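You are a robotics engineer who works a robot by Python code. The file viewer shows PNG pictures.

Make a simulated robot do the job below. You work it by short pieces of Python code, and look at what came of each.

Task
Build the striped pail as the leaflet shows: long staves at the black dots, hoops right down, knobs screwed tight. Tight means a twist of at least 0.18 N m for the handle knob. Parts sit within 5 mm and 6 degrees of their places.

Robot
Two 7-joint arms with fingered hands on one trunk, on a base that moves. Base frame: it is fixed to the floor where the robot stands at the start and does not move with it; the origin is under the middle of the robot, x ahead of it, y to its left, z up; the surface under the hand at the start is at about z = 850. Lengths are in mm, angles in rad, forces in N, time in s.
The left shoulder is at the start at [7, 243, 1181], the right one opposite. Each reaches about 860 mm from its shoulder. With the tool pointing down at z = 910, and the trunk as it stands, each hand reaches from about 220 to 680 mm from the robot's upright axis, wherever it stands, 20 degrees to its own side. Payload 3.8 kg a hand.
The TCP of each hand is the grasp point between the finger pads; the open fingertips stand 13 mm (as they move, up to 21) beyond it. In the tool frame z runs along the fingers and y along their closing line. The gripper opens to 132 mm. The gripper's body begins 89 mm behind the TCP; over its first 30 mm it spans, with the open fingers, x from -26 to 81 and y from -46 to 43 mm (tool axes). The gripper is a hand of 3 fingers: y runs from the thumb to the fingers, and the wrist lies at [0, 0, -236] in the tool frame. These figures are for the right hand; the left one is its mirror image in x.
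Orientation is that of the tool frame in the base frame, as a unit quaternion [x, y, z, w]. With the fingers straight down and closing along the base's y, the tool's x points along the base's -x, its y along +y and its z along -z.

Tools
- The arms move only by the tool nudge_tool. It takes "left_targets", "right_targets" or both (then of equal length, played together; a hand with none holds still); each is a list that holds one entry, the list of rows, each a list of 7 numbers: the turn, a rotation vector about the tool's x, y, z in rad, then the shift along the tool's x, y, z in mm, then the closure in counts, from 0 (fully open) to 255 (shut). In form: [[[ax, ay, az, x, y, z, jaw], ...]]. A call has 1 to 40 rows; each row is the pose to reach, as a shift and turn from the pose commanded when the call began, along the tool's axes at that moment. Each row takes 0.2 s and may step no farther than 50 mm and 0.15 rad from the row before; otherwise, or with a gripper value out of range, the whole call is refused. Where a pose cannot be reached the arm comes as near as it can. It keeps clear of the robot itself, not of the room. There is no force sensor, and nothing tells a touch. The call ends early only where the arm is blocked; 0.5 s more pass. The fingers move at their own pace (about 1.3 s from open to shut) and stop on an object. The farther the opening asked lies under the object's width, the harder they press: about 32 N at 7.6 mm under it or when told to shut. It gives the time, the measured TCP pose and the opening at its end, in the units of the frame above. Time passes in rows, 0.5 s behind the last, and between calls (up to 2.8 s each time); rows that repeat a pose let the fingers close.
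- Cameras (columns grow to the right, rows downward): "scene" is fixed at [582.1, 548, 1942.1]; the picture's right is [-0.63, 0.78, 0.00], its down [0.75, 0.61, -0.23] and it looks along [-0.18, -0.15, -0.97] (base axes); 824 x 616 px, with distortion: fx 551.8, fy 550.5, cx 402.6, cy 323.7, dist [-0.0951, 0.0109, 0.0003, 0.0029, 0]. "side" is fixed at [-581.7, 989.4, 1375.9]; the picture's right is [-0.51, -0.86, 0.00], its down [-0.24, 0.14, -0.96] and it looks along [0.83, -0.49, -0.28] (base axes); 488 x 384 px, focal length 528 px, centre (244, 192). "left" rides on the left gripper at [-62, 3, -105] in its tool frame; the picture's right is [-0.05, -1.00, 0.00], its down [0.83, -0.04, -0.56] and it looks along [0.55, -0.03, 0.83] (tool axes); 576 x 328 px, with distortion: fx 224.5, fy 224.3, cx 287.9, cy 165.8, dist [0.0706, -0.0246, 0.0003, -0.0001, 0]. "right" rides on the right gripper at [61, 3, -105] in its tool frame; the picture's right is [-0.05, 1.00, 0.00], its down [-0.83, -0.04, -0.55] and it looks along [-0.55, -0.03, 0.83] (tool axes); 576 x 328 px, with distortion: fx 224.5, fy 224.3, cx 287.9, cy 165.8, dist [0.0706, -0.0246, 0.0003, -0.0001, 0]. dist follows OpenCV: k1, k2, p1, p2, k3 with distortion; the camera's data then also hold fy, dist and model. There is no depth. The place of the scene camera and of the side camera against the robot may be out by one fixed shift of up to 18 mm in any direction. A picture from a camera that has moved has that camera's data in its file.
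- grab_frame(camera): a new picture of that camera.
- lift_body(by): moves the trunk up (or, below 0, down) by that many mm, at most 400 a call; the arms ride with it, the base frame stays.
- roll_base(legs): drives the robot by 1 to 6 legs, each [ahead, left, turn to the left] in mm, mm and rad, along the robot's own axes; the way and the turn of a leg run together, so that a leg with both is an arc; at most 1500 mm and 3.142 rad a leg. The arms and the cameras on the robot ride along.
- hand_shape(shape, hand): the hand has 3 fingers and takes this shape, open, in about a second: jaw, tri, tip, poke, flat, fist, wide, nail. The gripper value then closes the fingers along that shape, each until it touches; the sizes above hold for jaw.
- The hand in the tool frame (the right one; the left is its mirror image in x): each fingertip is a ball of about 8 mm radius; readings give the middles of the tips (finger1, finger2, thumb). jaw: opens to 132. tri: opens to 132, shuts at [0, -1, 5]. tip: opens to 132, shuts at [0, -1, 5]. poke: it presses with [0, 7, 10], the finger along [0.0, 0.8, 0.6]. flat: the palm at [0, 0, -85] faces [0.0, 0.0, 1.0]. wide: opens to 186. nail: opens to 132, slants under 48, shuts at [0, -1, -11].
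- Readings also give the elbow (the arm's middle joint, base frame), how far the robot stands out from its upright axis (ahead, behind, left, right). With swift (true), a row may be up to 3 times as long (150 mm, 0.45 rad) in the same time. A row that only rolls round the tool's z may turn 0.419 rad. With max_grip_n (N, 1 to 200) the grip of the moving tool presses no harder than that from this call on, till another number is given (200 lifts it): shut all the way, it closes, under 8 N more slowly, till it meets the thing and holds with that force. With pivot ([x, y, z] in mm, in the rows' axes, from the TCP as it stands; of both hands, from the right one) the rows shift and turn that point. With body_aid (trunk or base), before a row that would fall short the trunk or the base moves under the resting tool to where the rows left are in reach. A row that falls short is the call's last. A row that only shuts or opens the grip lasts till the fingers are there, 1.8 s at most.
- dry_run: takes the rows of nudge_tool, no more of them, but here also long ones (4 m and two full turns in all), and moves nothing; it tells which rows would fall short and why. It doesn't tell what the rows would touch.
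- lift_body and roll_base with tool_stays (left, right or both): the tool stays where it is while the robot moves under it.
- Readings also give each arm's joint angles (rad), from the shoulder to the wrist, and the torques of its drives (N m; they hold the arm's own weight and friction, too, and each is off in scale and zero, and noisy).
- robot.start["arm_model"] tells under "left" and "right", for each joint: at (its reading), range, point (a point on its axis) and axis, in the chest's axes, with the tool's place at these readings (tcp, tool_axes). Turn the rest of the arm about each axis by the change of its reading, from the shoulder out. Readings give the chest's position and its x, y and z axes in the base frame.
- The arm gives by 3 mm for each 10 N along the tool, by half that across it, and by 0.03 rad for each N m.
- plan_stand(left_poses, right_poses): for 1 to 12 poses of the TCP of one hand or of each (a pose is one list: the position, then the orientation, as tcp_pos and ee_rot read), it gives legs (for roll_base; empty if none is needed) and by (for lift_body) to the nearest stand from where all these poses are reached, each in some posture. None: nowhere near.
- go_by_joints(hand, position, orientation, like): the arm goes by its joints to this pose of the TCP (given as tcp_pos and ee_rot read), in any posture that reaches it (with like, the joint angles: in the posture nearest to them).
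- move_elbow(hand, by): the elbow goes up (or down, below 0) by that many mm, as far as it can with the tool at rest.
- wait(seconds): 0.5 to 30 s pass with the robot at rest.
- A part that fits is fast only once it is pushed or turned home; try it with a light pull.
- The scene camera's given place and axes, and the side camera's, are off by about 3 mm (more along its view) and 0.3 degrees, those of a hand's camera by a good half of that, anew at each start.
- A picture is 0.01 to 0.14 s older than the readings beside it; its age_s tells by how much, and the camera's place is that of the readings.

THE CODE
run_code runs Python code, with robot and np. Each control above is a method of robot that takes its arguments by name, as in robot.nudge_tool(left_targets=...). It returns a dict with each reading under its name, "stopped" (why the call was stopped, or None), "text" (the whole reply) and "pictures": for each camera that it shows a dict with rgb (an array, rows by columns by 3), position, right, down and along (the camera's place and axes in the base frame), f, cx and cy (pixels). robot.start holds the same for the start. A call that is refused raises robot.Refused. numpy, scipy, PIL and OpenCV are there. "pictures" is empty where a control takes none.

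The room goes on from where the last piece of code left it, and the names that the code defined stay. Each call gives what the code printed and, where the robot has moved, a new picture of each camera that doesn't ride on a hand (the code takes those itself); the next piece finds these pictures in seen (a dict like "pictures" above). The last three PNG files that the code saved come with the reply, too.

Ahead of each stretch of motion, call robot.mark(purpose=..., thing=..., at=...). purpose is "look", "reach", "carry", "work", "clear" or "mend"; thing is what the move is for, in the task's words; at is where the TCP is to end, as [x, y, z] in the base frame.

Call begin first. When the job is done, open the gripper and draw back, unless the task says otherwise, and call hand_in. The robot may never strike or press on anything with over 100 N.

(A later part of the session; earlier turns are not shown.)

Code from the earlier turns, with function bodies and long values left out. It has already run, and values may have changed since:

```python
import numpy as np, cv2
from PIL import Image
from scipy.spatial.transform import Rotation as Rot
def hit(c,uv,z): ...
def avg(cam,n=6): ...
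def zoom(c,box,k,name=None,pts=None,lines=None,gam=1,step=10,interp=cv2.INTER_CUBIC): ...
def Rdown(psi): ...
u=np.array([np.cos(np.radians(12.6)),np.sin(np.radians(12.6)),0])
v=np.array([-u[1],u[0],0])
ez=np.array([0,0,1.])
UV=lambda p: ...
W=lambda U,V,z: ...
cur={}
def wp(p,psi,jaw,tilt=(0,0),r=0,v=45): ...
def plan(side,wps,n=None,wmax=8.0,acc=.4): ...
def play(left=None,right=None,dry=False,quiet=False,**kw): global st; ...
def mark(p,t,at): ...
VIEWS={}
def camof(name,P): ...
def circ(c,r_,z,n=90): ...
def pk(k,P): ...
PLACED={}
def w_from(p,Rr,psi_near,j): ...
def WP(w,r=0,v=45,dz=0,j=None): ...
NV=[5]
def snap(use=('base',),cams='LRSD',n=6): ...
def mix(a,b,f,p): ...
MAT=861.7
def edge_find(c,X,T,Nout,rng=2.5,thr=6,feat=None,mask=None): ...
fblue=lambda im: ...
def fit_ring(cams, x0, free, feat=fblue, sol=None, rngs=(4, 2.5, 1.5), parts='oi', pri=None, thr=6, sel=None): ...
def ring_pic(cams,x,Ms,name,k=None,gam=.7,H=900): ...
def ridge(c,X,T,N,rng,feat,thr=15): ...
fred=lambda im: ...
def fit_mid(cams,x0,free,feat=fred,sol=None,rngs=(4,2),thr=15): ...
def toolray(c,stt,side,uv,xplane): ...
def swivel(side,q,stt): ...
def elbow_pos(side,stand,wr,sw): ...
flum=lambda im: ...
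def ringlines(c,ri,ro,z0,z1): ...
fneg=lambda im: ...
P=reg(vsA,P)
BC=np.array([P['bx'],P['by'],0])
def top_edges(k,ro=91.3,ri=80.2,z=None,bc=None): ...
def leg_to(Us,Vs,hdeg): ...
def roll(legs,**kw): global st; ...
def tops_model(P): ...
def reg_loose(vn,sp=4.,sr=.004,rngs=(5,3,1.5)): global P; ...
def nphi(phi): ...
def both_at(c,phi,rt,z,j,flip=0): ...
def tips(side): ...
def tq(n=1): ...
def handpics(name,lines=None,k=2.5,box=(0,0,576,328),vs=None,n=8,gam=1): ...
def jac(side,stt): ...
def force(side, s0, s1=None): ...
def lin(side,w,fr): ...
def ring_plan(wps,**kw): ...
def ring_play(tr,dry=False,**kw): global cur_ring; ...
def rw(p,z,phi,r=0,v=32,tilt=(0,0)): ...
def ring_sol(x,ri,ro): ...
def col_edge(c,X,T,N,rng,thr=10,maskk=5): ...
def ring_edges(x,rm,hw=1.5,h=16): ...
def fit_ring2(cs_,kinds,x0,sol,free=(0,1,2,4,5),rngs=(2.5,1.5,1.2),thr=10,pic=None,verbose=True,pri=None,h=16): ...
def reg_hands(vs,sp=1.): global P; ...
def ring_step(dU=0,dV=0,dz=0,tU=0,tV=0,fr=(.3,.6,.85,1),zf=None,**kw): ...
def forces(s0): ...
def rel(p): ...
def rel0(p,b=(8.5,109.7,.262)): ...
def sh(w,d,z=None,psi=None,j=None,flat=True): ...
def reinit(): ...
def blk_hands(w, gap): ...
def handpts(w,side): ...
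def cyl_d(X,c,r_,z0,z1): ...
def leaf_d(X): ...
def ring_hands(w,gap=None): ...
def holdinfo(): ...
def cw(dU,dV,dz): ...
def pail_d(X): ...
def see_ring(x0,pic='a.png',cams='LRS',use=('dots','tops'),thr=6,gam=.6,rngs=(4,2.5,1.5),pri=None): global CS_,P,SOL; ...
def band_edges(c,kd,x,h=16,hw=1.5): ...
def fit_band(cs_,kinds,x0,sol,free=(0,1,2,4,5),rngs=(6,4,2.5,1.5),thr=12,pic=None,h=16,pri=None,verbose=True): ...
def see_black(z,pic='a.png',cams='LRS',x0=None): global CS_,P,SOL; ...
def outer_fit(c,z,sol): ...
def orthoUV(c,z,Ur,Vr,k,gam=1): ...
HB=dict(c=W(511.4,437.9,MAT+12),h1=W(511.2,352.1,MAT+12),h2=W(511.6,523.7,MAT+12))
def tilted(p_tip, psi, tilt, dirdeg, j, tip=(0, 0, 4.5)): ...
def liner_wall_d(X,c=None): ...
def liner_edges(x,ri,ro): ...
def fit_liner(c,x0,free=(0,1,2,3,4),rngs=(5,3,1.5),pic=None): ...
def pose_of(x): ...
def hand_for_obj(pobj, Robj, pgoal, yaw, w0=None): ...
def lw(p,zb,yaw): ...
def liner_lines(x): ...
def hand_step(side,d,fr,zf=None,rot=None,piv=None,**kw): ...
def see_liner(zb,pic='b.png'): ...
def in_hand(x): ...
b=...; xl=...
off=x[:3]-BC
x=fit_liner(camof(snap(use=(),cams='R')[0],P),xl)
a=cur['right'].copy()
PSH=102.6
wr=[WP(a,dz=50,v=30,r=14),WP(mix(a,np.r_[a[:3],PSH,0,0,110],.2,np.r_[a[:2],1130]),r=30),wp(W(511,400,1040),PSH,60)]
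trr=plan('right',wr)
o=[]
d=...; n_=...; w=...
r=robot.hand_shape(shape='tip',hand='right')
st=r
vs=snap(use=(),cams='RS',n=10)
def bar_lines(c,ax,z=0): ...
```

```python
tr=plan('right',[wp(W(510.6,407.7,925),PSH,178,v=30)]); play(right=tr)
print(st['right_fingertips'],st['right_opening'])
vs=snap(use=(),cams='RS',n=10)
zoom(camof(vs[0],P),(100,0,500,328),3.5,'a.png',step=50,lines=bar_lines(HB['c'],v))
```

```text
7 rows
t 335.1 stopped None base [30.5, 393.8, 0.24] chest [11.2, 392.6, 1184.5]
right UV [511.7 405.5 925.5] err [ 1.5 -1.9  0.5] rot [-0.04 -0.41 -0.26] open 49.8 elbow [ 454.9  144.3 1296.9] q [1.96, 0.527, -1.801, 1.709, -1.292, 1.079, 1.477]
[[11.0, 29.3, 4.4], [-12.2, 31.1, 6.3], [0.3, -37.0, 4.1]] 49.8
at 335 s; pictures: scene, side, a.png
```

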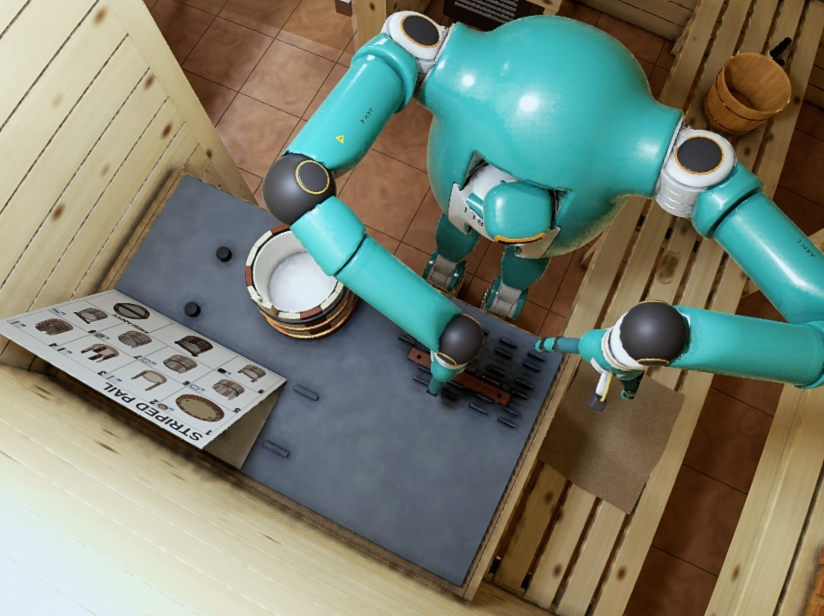

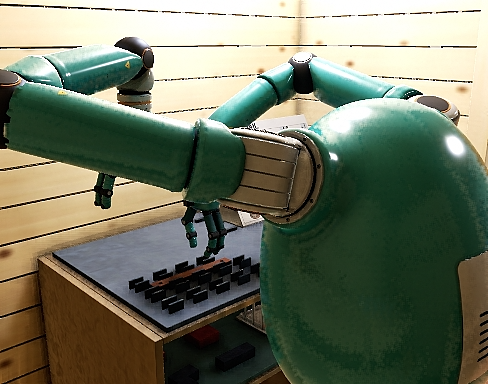

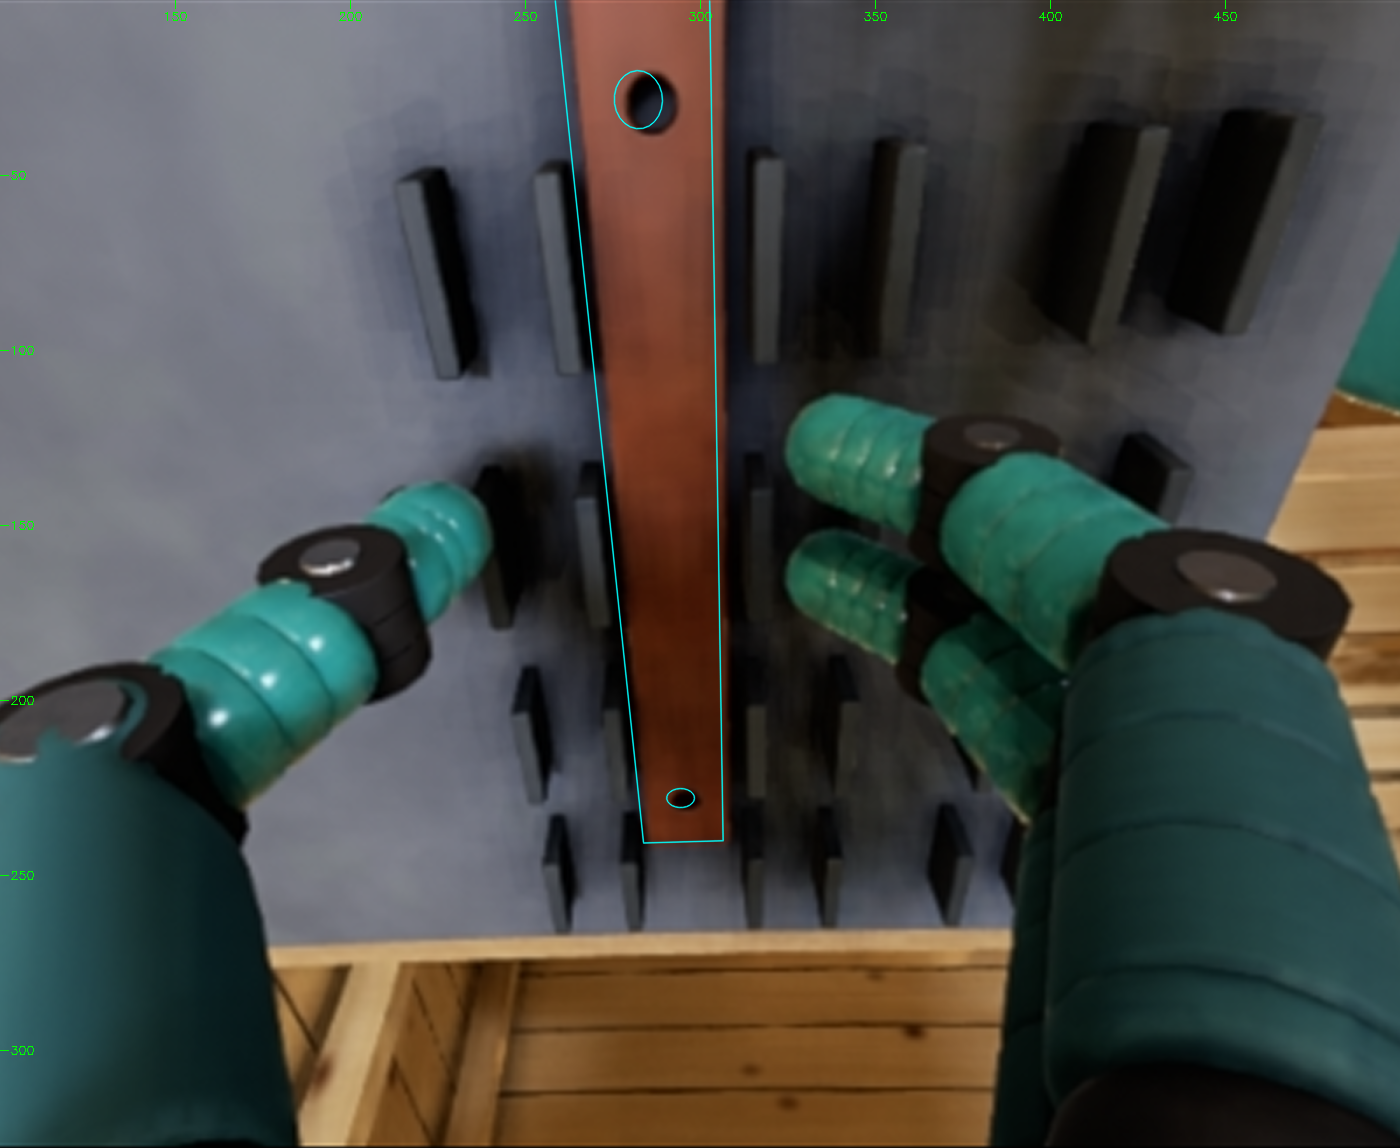

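```python
cs=camof('S%d'%(NV[0]-1),P); print([UV(hit(cs,np.array([400.7,313.7]),z)) for z in(1150,1165)],'tcp V 399.6')
VG=275.5
gR=tilted(W(511.4,VG,MAT+9.8),PSH,3.5,-90,165,tip=(0,0,5)); gR[:3]-=[.8,-.8,.5]
def left_push(Vc):
    Rh=Rot.from_rotvec(np.radians(10)*u)*Rdown(12.6); return w_from(W(511.5,Vc,MAT+10.8)-Rh.apply([0,-75,4]),Rh,12.6,0)
g0=left_push(543.5+9+6); g1=left_push(543.5+9-127)
print(UV(gR[:3]),UV(g0[:3]),UV(g1[:3]),[UV(x) for x in handpts(g1,'left')[0][:3]])
a=cur['left'].copy(); b=cur['right'].copy()
wl=[WP(mix(a,g0,1,g0[:3]+ez*70),r=30),WP(g0,v=22)]; wr=[WP(mix(b,gR,1,gR[:3]+ez*44+v*3),r=14,v=34),WP(gR,v=16)]
N_=max(len(plan('left',wl)),len(plan('right',wr))); trl=plan('left',wl,n=N_); trr=plan('right',wr,n=N_)
print(N_,play(left=np.r_[trl,[g1]],right=np.r_[trr,[gR]],dry=True))
RAILS=[(Uc,Vc) for Uc in(529.5,553) for Vc in(377.7,437.7,497.7,557.7)]+[(Uc,Vc) for Uc in(493,469.5,433,409.5) for Vc in(317.7,377.7,437.7,497.7,557.7)]
def rails_d(X):
    D=np.stack([np.stack([np.abs(X@u-a_)-2,np.abs(X@v-b_)-17,X[:,2]-MAT-20],1) for a_,b_ in RAILS]); return np.linalg.norm(np.maximum(D,0),axis=2).min(0)
for side,t_ in(('left',np.r_[trl,[left_push(V_) for V_ in range(560,420,-5)]]),('right',trr)):
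    o=[]
    for w in t_:
        X,R_=handpts(w,side); o.append([(rails_d(X)-R_).min(),(pail_d(X)-R_).min()])
    print(side,np.min(o,0).round(1),np.argmin(o,0))
X,R_=handpts(gR,'right'); Y,R2=handpts(g1,'left'); print('hands',(np.linalg.norm(X[:,None]-Y[None],axis=2)-R_[:,None]-R2[None]).min())
```

```text
[array([ 510.5,  316.5, 1150. ]), array([ 513.9,  318.2, 1165. ])] tcp V 399.6
[510.8 276.8 876. ] [511.5 631.7 889.5] [511.5 498.7 889.5] [array([523.5, 572.6, 897.4]), array([499.5, 572.6, 897.4]), array([511.5, 426.3, 872.6])]
10 every row is in reach
left fingertips at the last pose, as now bent (base frame): [[385.0, 672.0, 898.0], [361.0, 667.0, 898.0], [405.0, 527.0, 873.0]]
right fingertips at the last pose, as now bent (base frame): [[413.0, 364.0, 872.0], [408.0, 387.0, 869.0], [472.0, 389.0, 871.0]]
left [  7.  225.8] [12 37]
right [ 3.2 11.5] [9 9]
hands 94.83848762839906
at 335 s; pictures: scene, side
```

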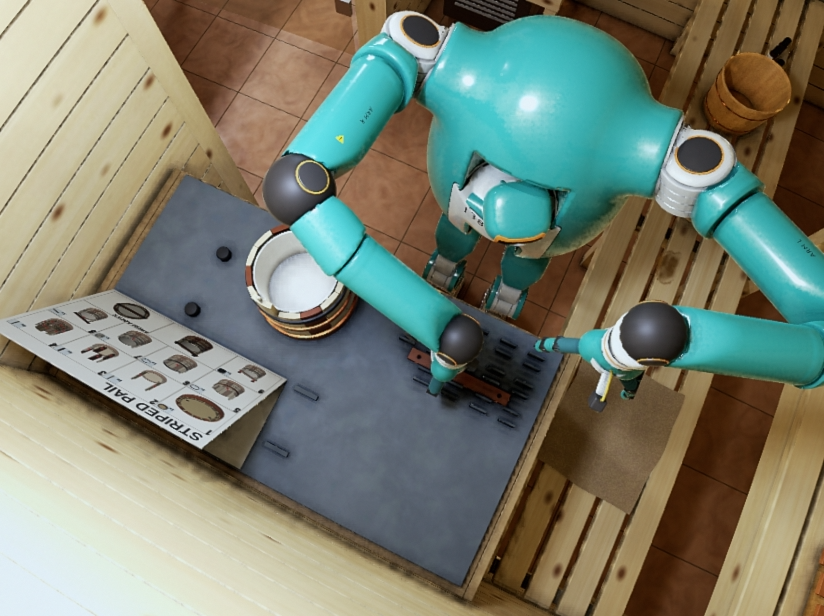

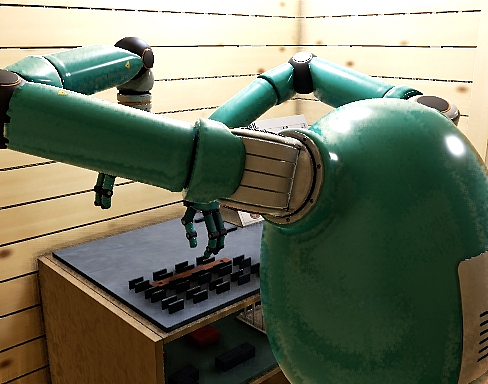

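```python
trr[:,2]+=np.linspace(0,1.2,len(trr)); mark('reach','handle',trr[-1]); play(left=trl,right=trr)
for s in('left','right'): print(s,st[s+'_fingertips'],[UV(x-ez*MAT) for x in tips(s)])
vs=snap(use=(),cams='LRS',n=10); handpics('a.png',bar_lines(HB['c'],v)+[circ(BC,100,MAT)],vs=vs,gam=.8)
```

```text
10 rows
t 338.3 stopped None base [30.5, 393.8, 0.24] chest [11.0, 392.6, 1184.6]
left UV [510.7 632.4 890.8] err [-1.   0.6  1.3] rot [-0.16 -0.19 -0.05] open 130.2 elbow [ 364.5  846.2 1183.1] q [1.337, 1.122, -1.337, 2.004, -1.747, 1.529, -0.41]
right UV [511.8 275.8 878. ] err [ 1.2 -0.7  0.8] rot [ 0.05 -0.51 -0.15] open 46.1 elbow [ 444.6   56.9 1284.4] q [1.878, 0.787, -1.957, 1.92, -1.466, 1.004, 1.429]
left [[-12.3, 73.4, 5.7], [12.2, 72.2, 5.2], [0.0, -74.3, 4.1]] [array([523. , 705.7,  36. ]), array([498.5, 704.5,  36.2]), array([510.6, 559.9,  12.4])]
right [[11.9, 30.8, 5.1], [-12.2, 31.2, 4.5], [0.2, -31.9, 3.2]] [array([481. , 263.7,  11.7]), array([480.7, 287.8,  10.8]), array([543.7, 275.3,  13.4])]
at 338 s; pictures: scene, side, a.png
```

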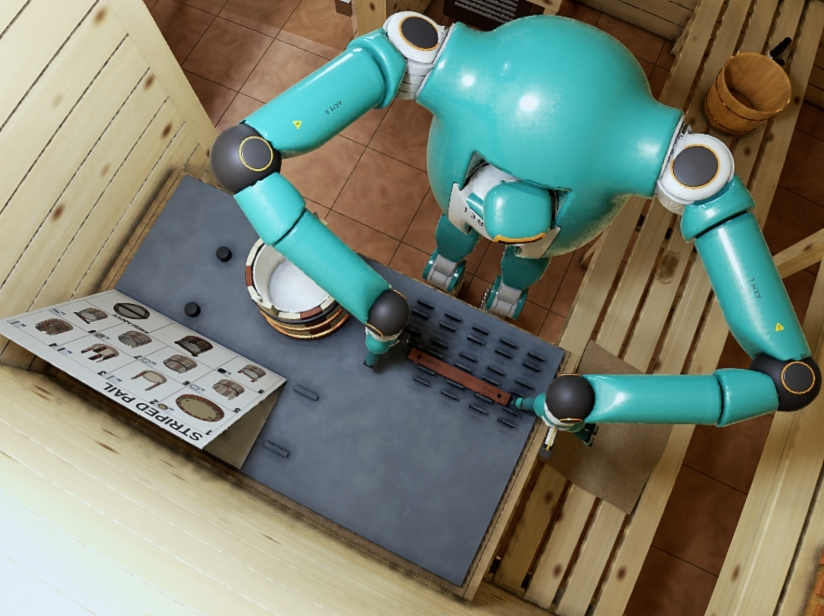

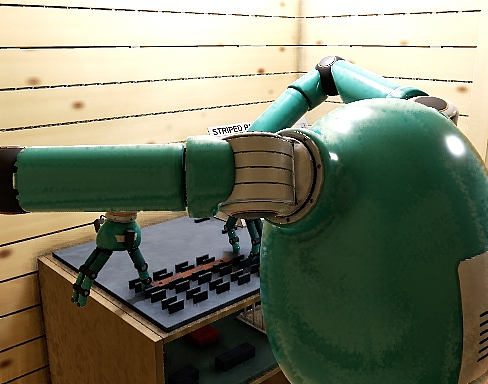

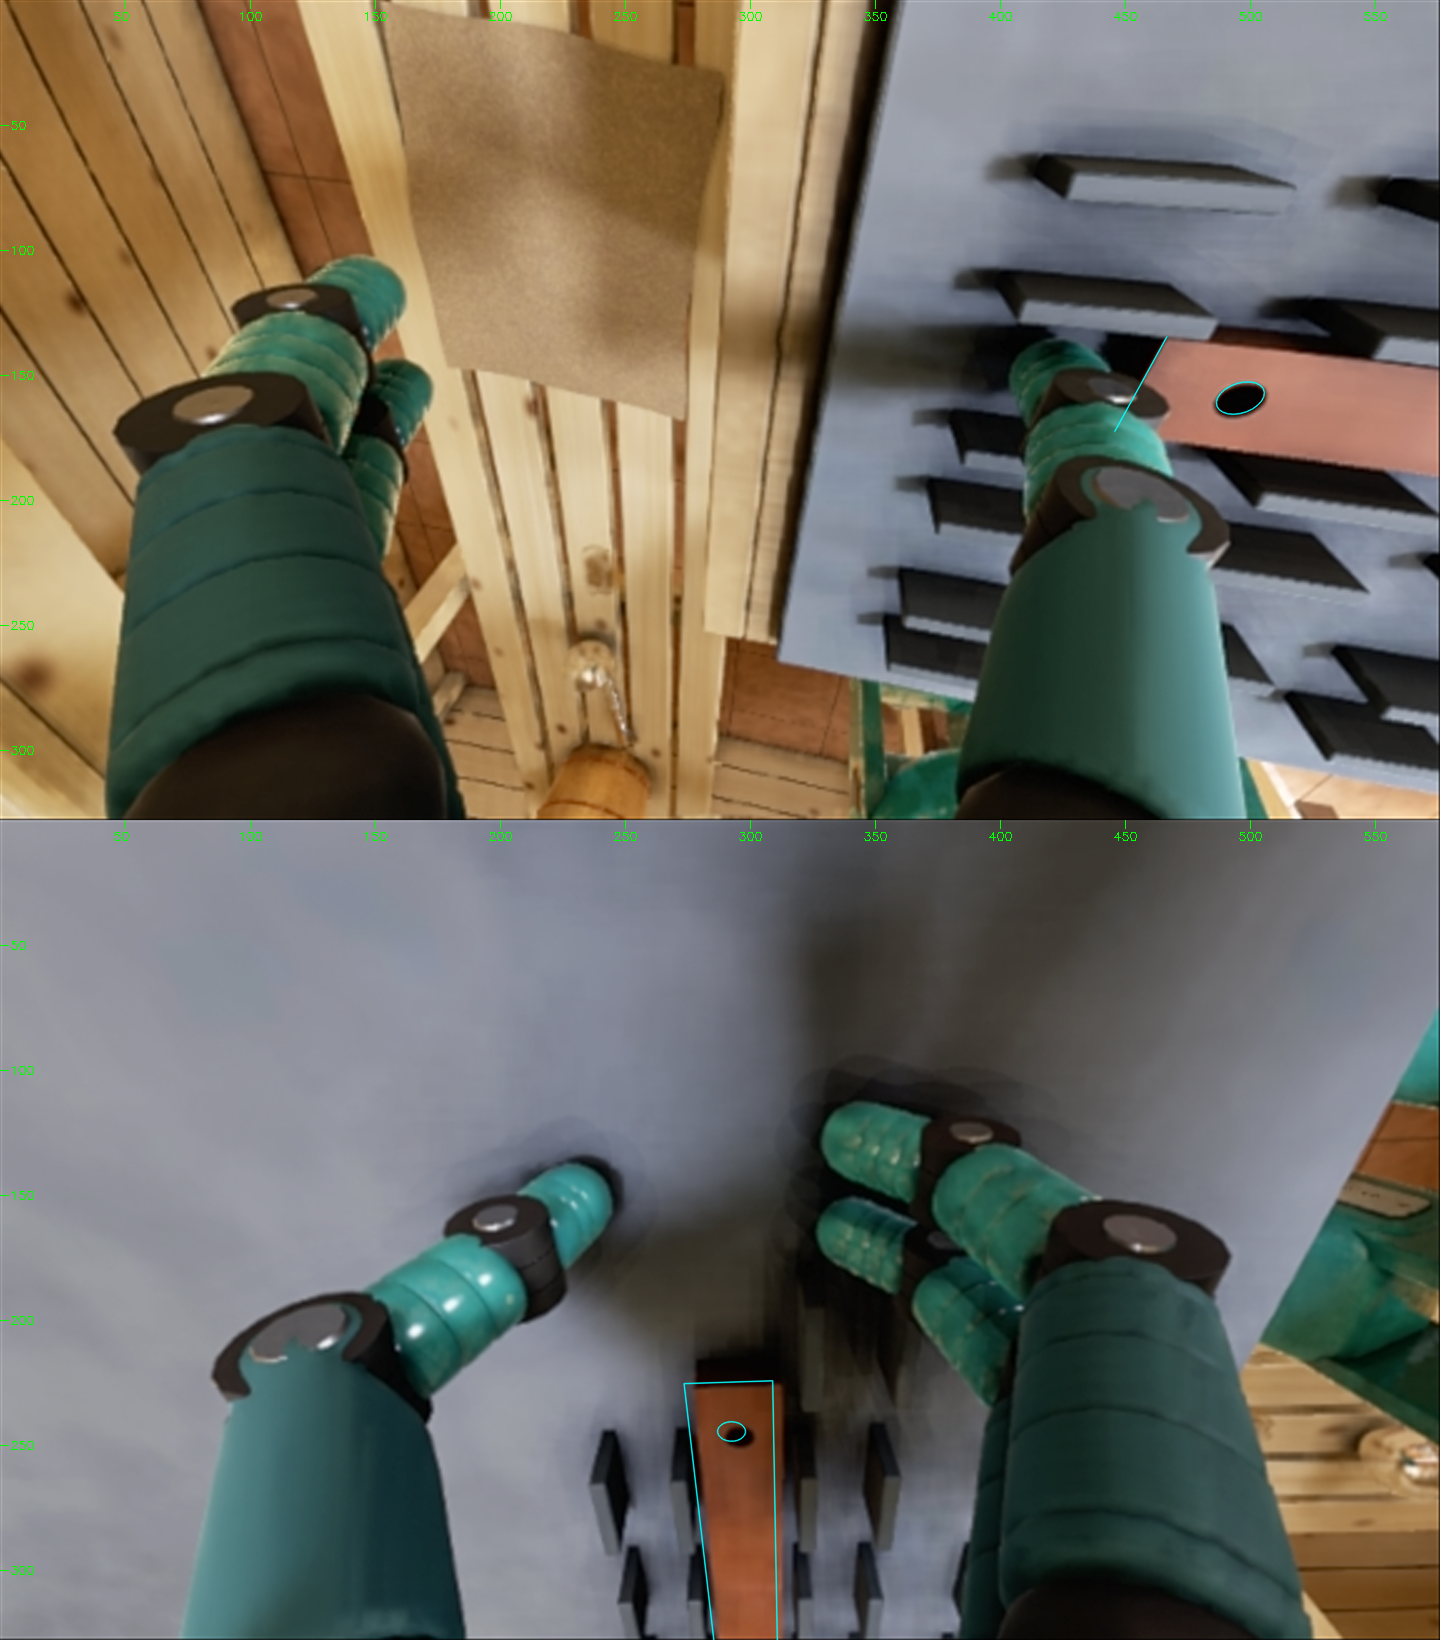

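```python
offL=np.r_[(.6*u-.8*v)[:2],-1.9]
p0=left_push(555); p0[:3]+=offL; p1=left_push(543.5+9-127); p1[:3]+=offL
trl=plan('left',[WP(p0,v=6,r=1),WP(p1,v=16)])
w=cur['right'].copy(); w[:3]+=-1.8*u-ez*1.6
mark('work','handle',p1); play(left=trl,right=lin('right',w,(.5,1)))
for s in('left','right'): print(s,st[s+'_fingertips'],[UV(x-ez*MAT) for x in tips(s)])
vs=snap(use=(),cams='LRS',n=10); handpics('a.png',bar_lines(HB['c']-v*127,v)+[circ(BC,100,MAT)],vs=vs,gam=.8)
```

```text
12 rows
t 341.1 stopped None base [30.5, 393.8, 0.24] chest [11.0, 392.5, 1184.6]
left UV [511.  499.7 887. ] err [-1.5  1.5 -0.6] rot [-0.05 -0.18 -0.05] open 130.2 elbow [ 429.9  744.7 1165.9] q [1.443, 0.749, -1.363, 1.871, -1.733, 1.604, -0.169]
right UV [509.8 276.9 876. ] err [0.7 0.3 0.4] rot [ 0.12 -0.42  0.  ] open 46.5 elbow [ 444.2   59.4 1287. ] q [1.892, 0.782, -1.974, 1.923, -1.459, 0.99, 1.431]
left [[-12.3, 73.4, 5.7], [12.2, 72.2, 5.2], [0.0, -74.3, 4.1]] [array([523.3, 572.9,  32.4]), array([498.8, 571.7,  32.6]), array([511. , 427.2,   8.5])]
right [[11.9, 30.8, 5.1], [-12.2, 31.2, 4.5], [0.2, -31.9, 3.2]] [array([479. , 264.7,   9.7]), array([478.6, 288.8,   8.8]), array([541.7, 276.5,  11.4])]
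at 341 s; pictures: scene, side, a.png
```

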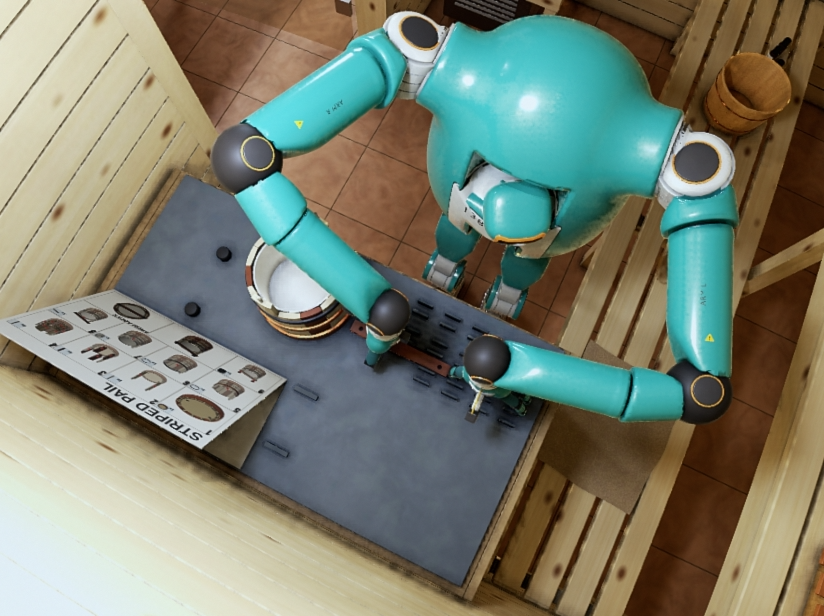

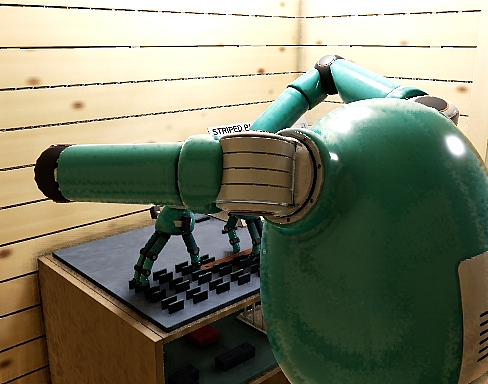

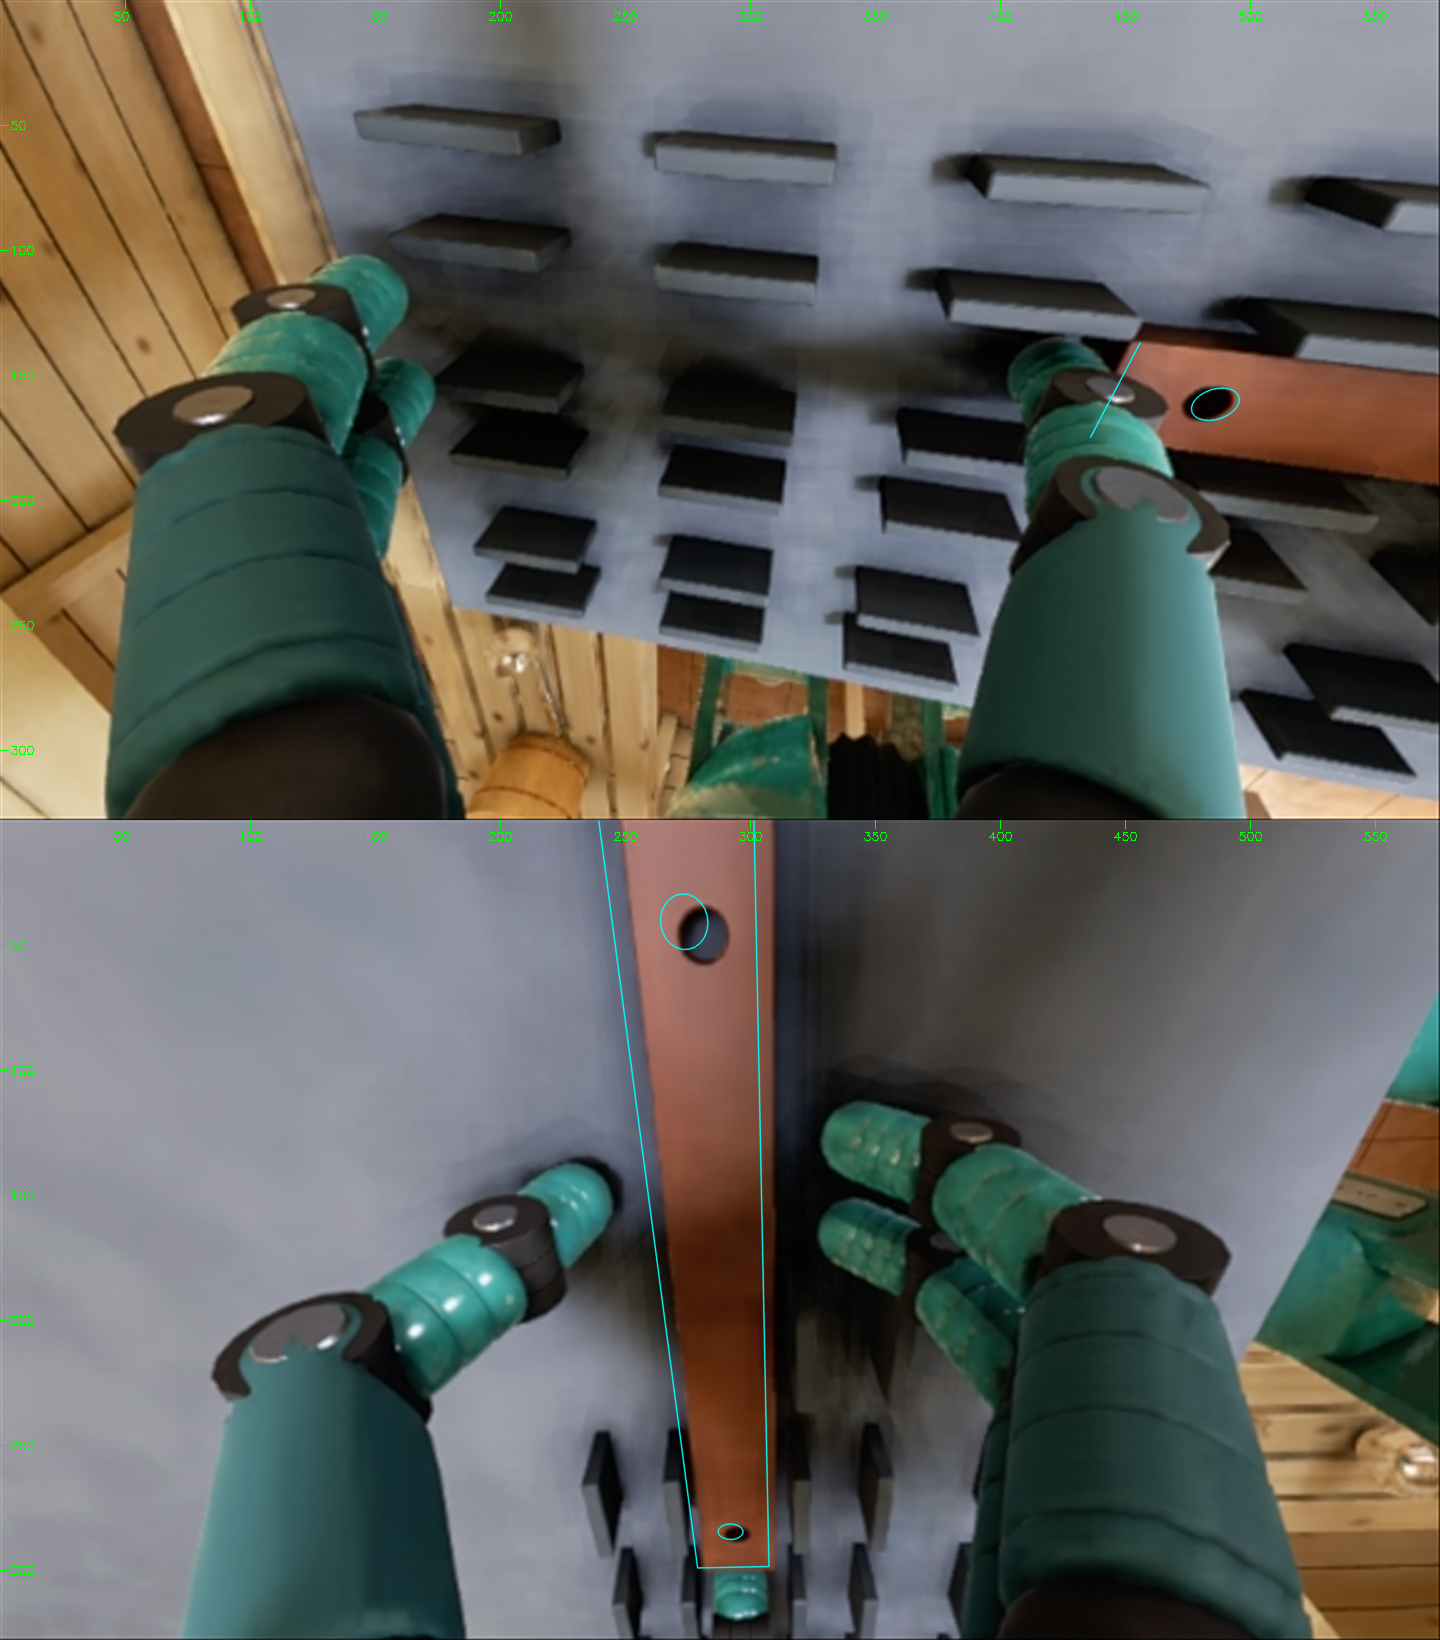

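```python
handpics('hp.png',k=2.5)
cS=avg('scene',2)
Image.fromarray(cS['rgb']).save('scene.png')
```

```text
at 341 s; pictures: hp.png, scene.png
```

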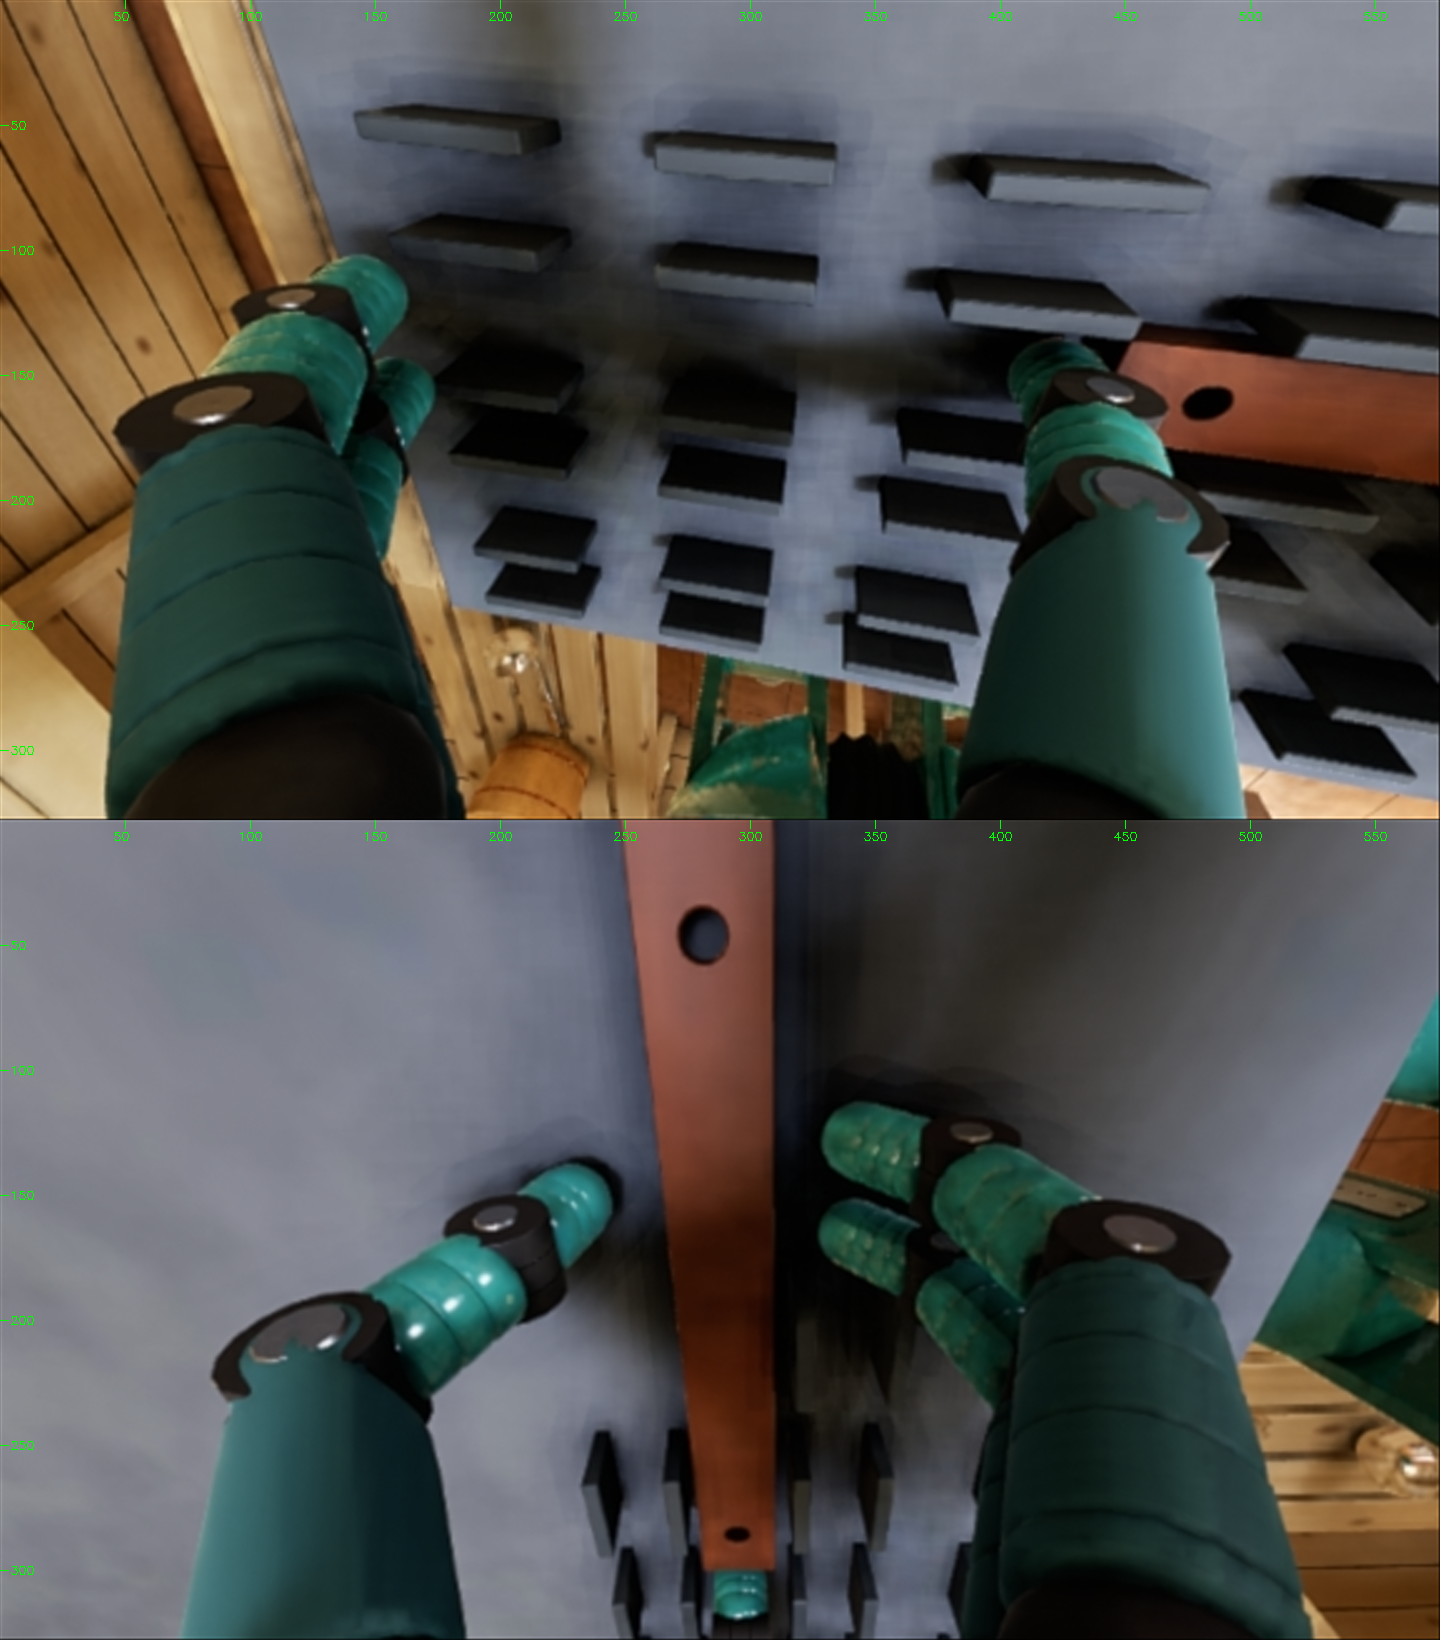

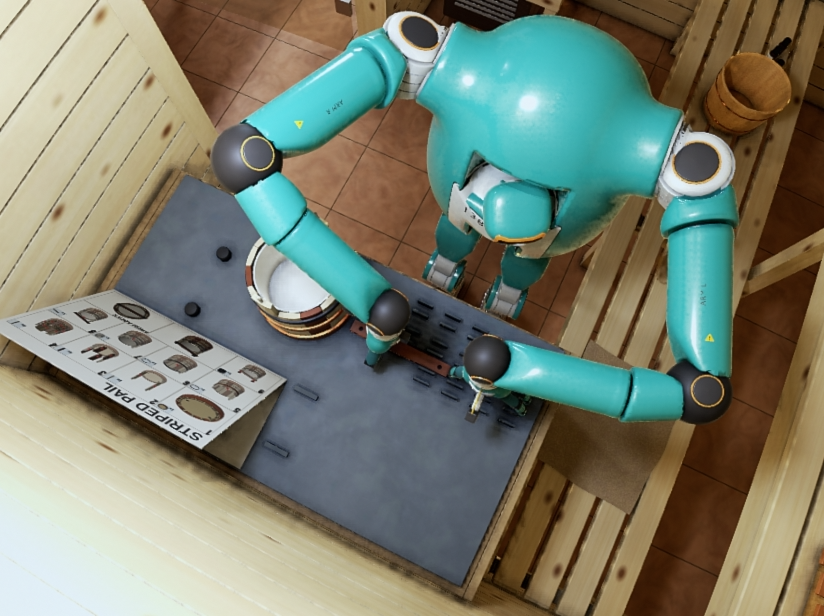

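```python
wl=cur['left'].copy()
a=wl.copy(); a[:3]+=v*8+ez*6
b=wl.copy(); b[:3]+=v*16+ez*70
c_=np.r_[W(440,600,1090),12.6,0,0,0]
trL=plan('left',[WP(a,r=4,v=25),WP(b,r=40,v=40),WP(c_)])
wr=cur['right'].copy(); wr[2]-=.7; wr[6]=255
trR=np.tile(wr,(len(trL),1)); trR[0,6]=195
print(len(trL),play(left=trL,right=trR,dry=True)[:300])
mark('reach','handle bar',wr)
r=play(left=trL,right=trR,max_grip_n=25)
print(r['right_fingertips'],[UV(t) for t in tips('right')])
cR=avg('right',6); zoom(cR,(120,0,470,328),3.5,'hp.png',step=50);
```

```text
9 every row is in reach
left fingertips at the last pose, as now bent (base frame): [[293.0, 756.0, 1086.0], [270.0, 751.0, 1086.0], [313.0, 609.0, 1087.0]]
right fingertips at the last pose, as now bent (base frame): [[409.0, 363.0, 871.0], [404.0, 386.0, 869.0], [468.0, 388.0, 871.0]]
9 rows
t 344.1 stopped None base [30.5, 393.8, 0.24] chest [11.1, 392.6, 1184.6]
left UV [ 438.4  599.  1091.5] err [-1.3 -1.3  1.5] rot [ 0.24 -0.09 -0.08] open 130.2 elbow [ 325.3  870.5 1272.1] q [1.571, 1.332, -0.965, 2.218, -1.208, 1.726, -0.302]
right UV [510.6 276.9 875.2] err [1.5 0.5 0.3] rot [-0.04 -0.44 -0.32] open 23.6 elbow [ 443.    58.6 1286. ] q [1.89, 0.78, -1.974, 1.923, -1.463, 0.988, 1.438]
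[[11.9, 18.1, 4.8], [-13.5, 19.9, 2.4], [0.9, -15.0, 1.8]] [array([492.5, 264.8, 871. ]), array([490.8, 290.3, 871.8]), array([525.6, 275.8, 873.6])]
at 344 s; pictures: scene, side, hp.png
```

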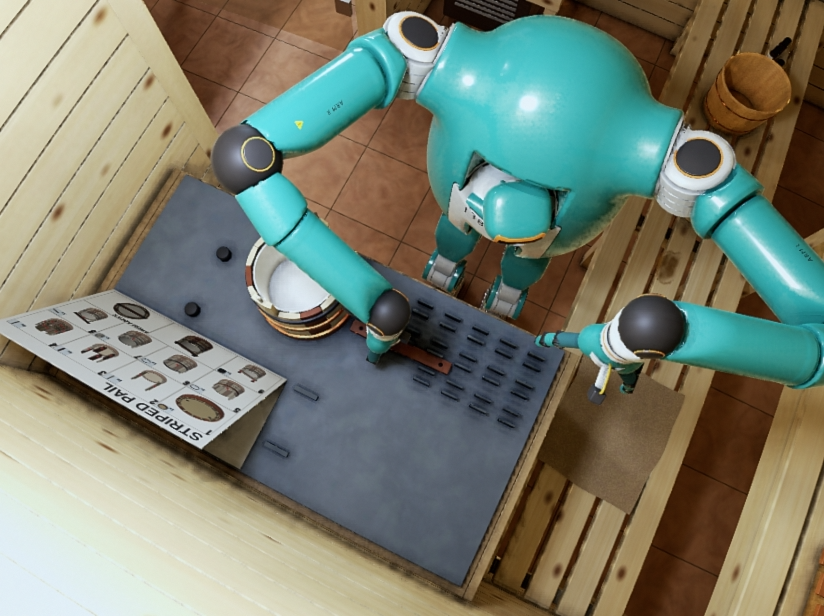

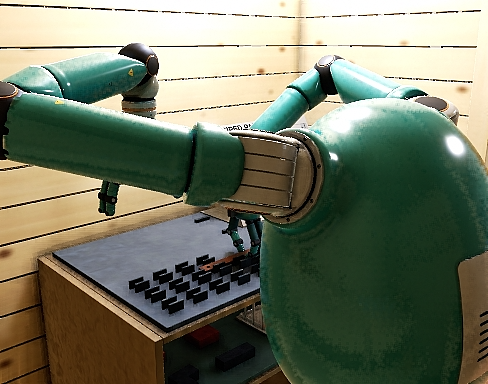

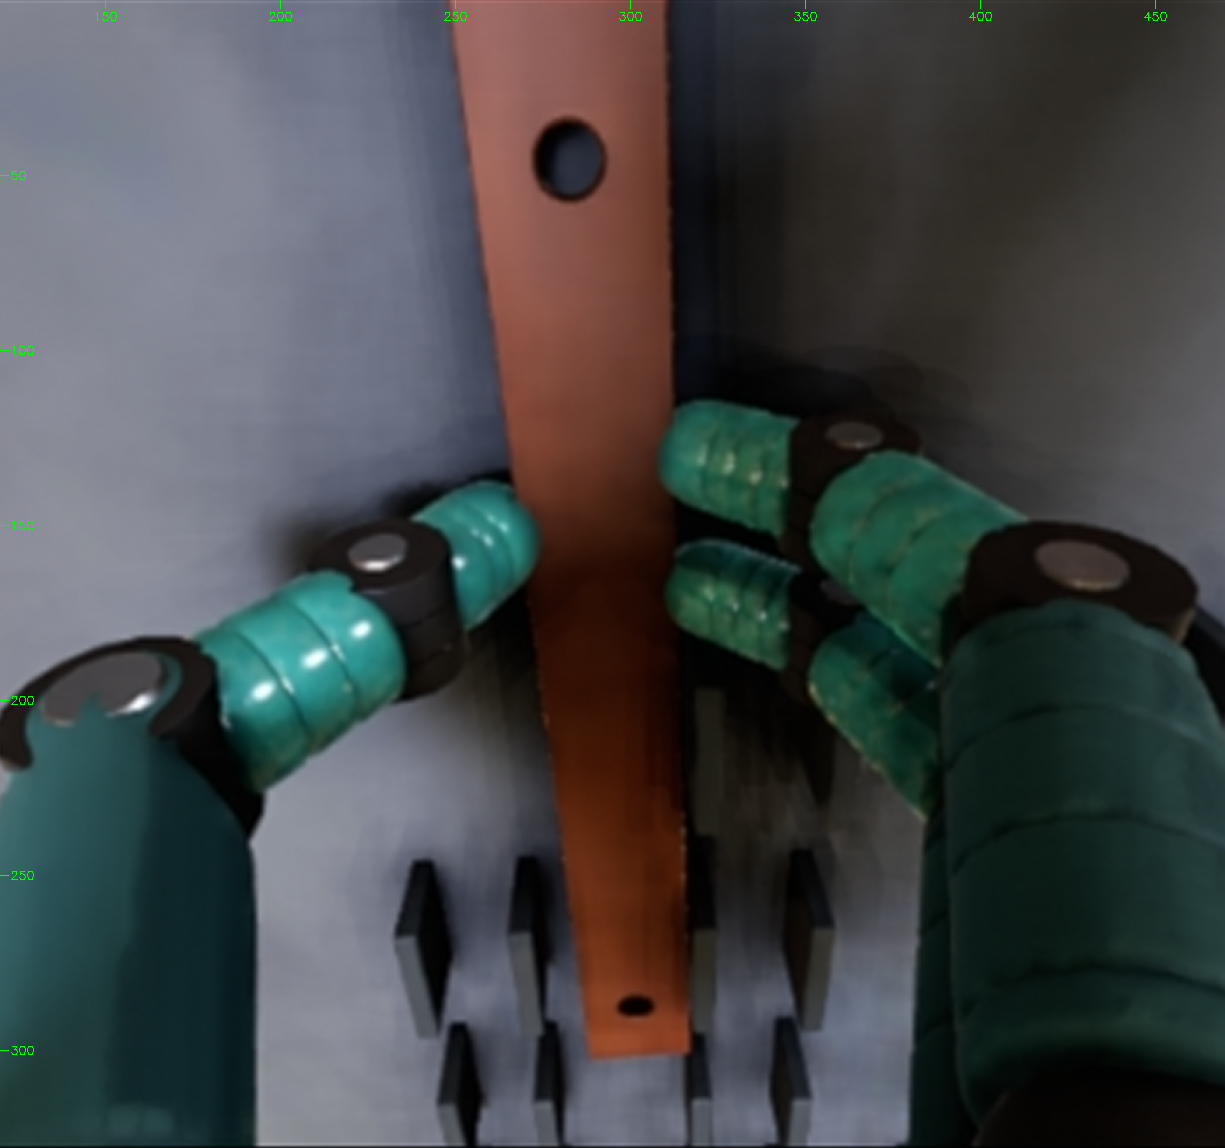

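```python
BAR0=cR
mark('carry','handle bar',W(520,94,1062))
w=cur['right'].copy(); w[2]+=30
r=play(right=lin('right',w,[.12,.35,.65,1]))
print(r['right_fingertips'],[UV(t) for t in tips('right')])
cR=avg('right',6); zoom(cR,(120,0,470,328),3.5,'hp.png',step=50);
```

```text
4 rows
t 345.2 stopped None base [30.5, 393.8, 0.24] chest [11.0, 392.5, 1184.6]
right UV [508.7 276.4 905.6] err [-0.2 -0.4  0.7] rot [ 0.14 -0.58 -0.15] open 21.9 elbow [ 436.3   50.9 1304.5] q [1.937, 0.817, -1.943, 1.95, -1.41, 1.033, 1.415]
[[11.8, 17.8, 5.8], [-13.5, 19.9, 2.4], [0.8, -15.9, 2.8]] [array([491. , 264.3, 900.3]), array([488.9, 289.8, 902.2]), array([524.7, 275.4, 903. ])]
at 345 s; pictures: scene, side, hp.png
```

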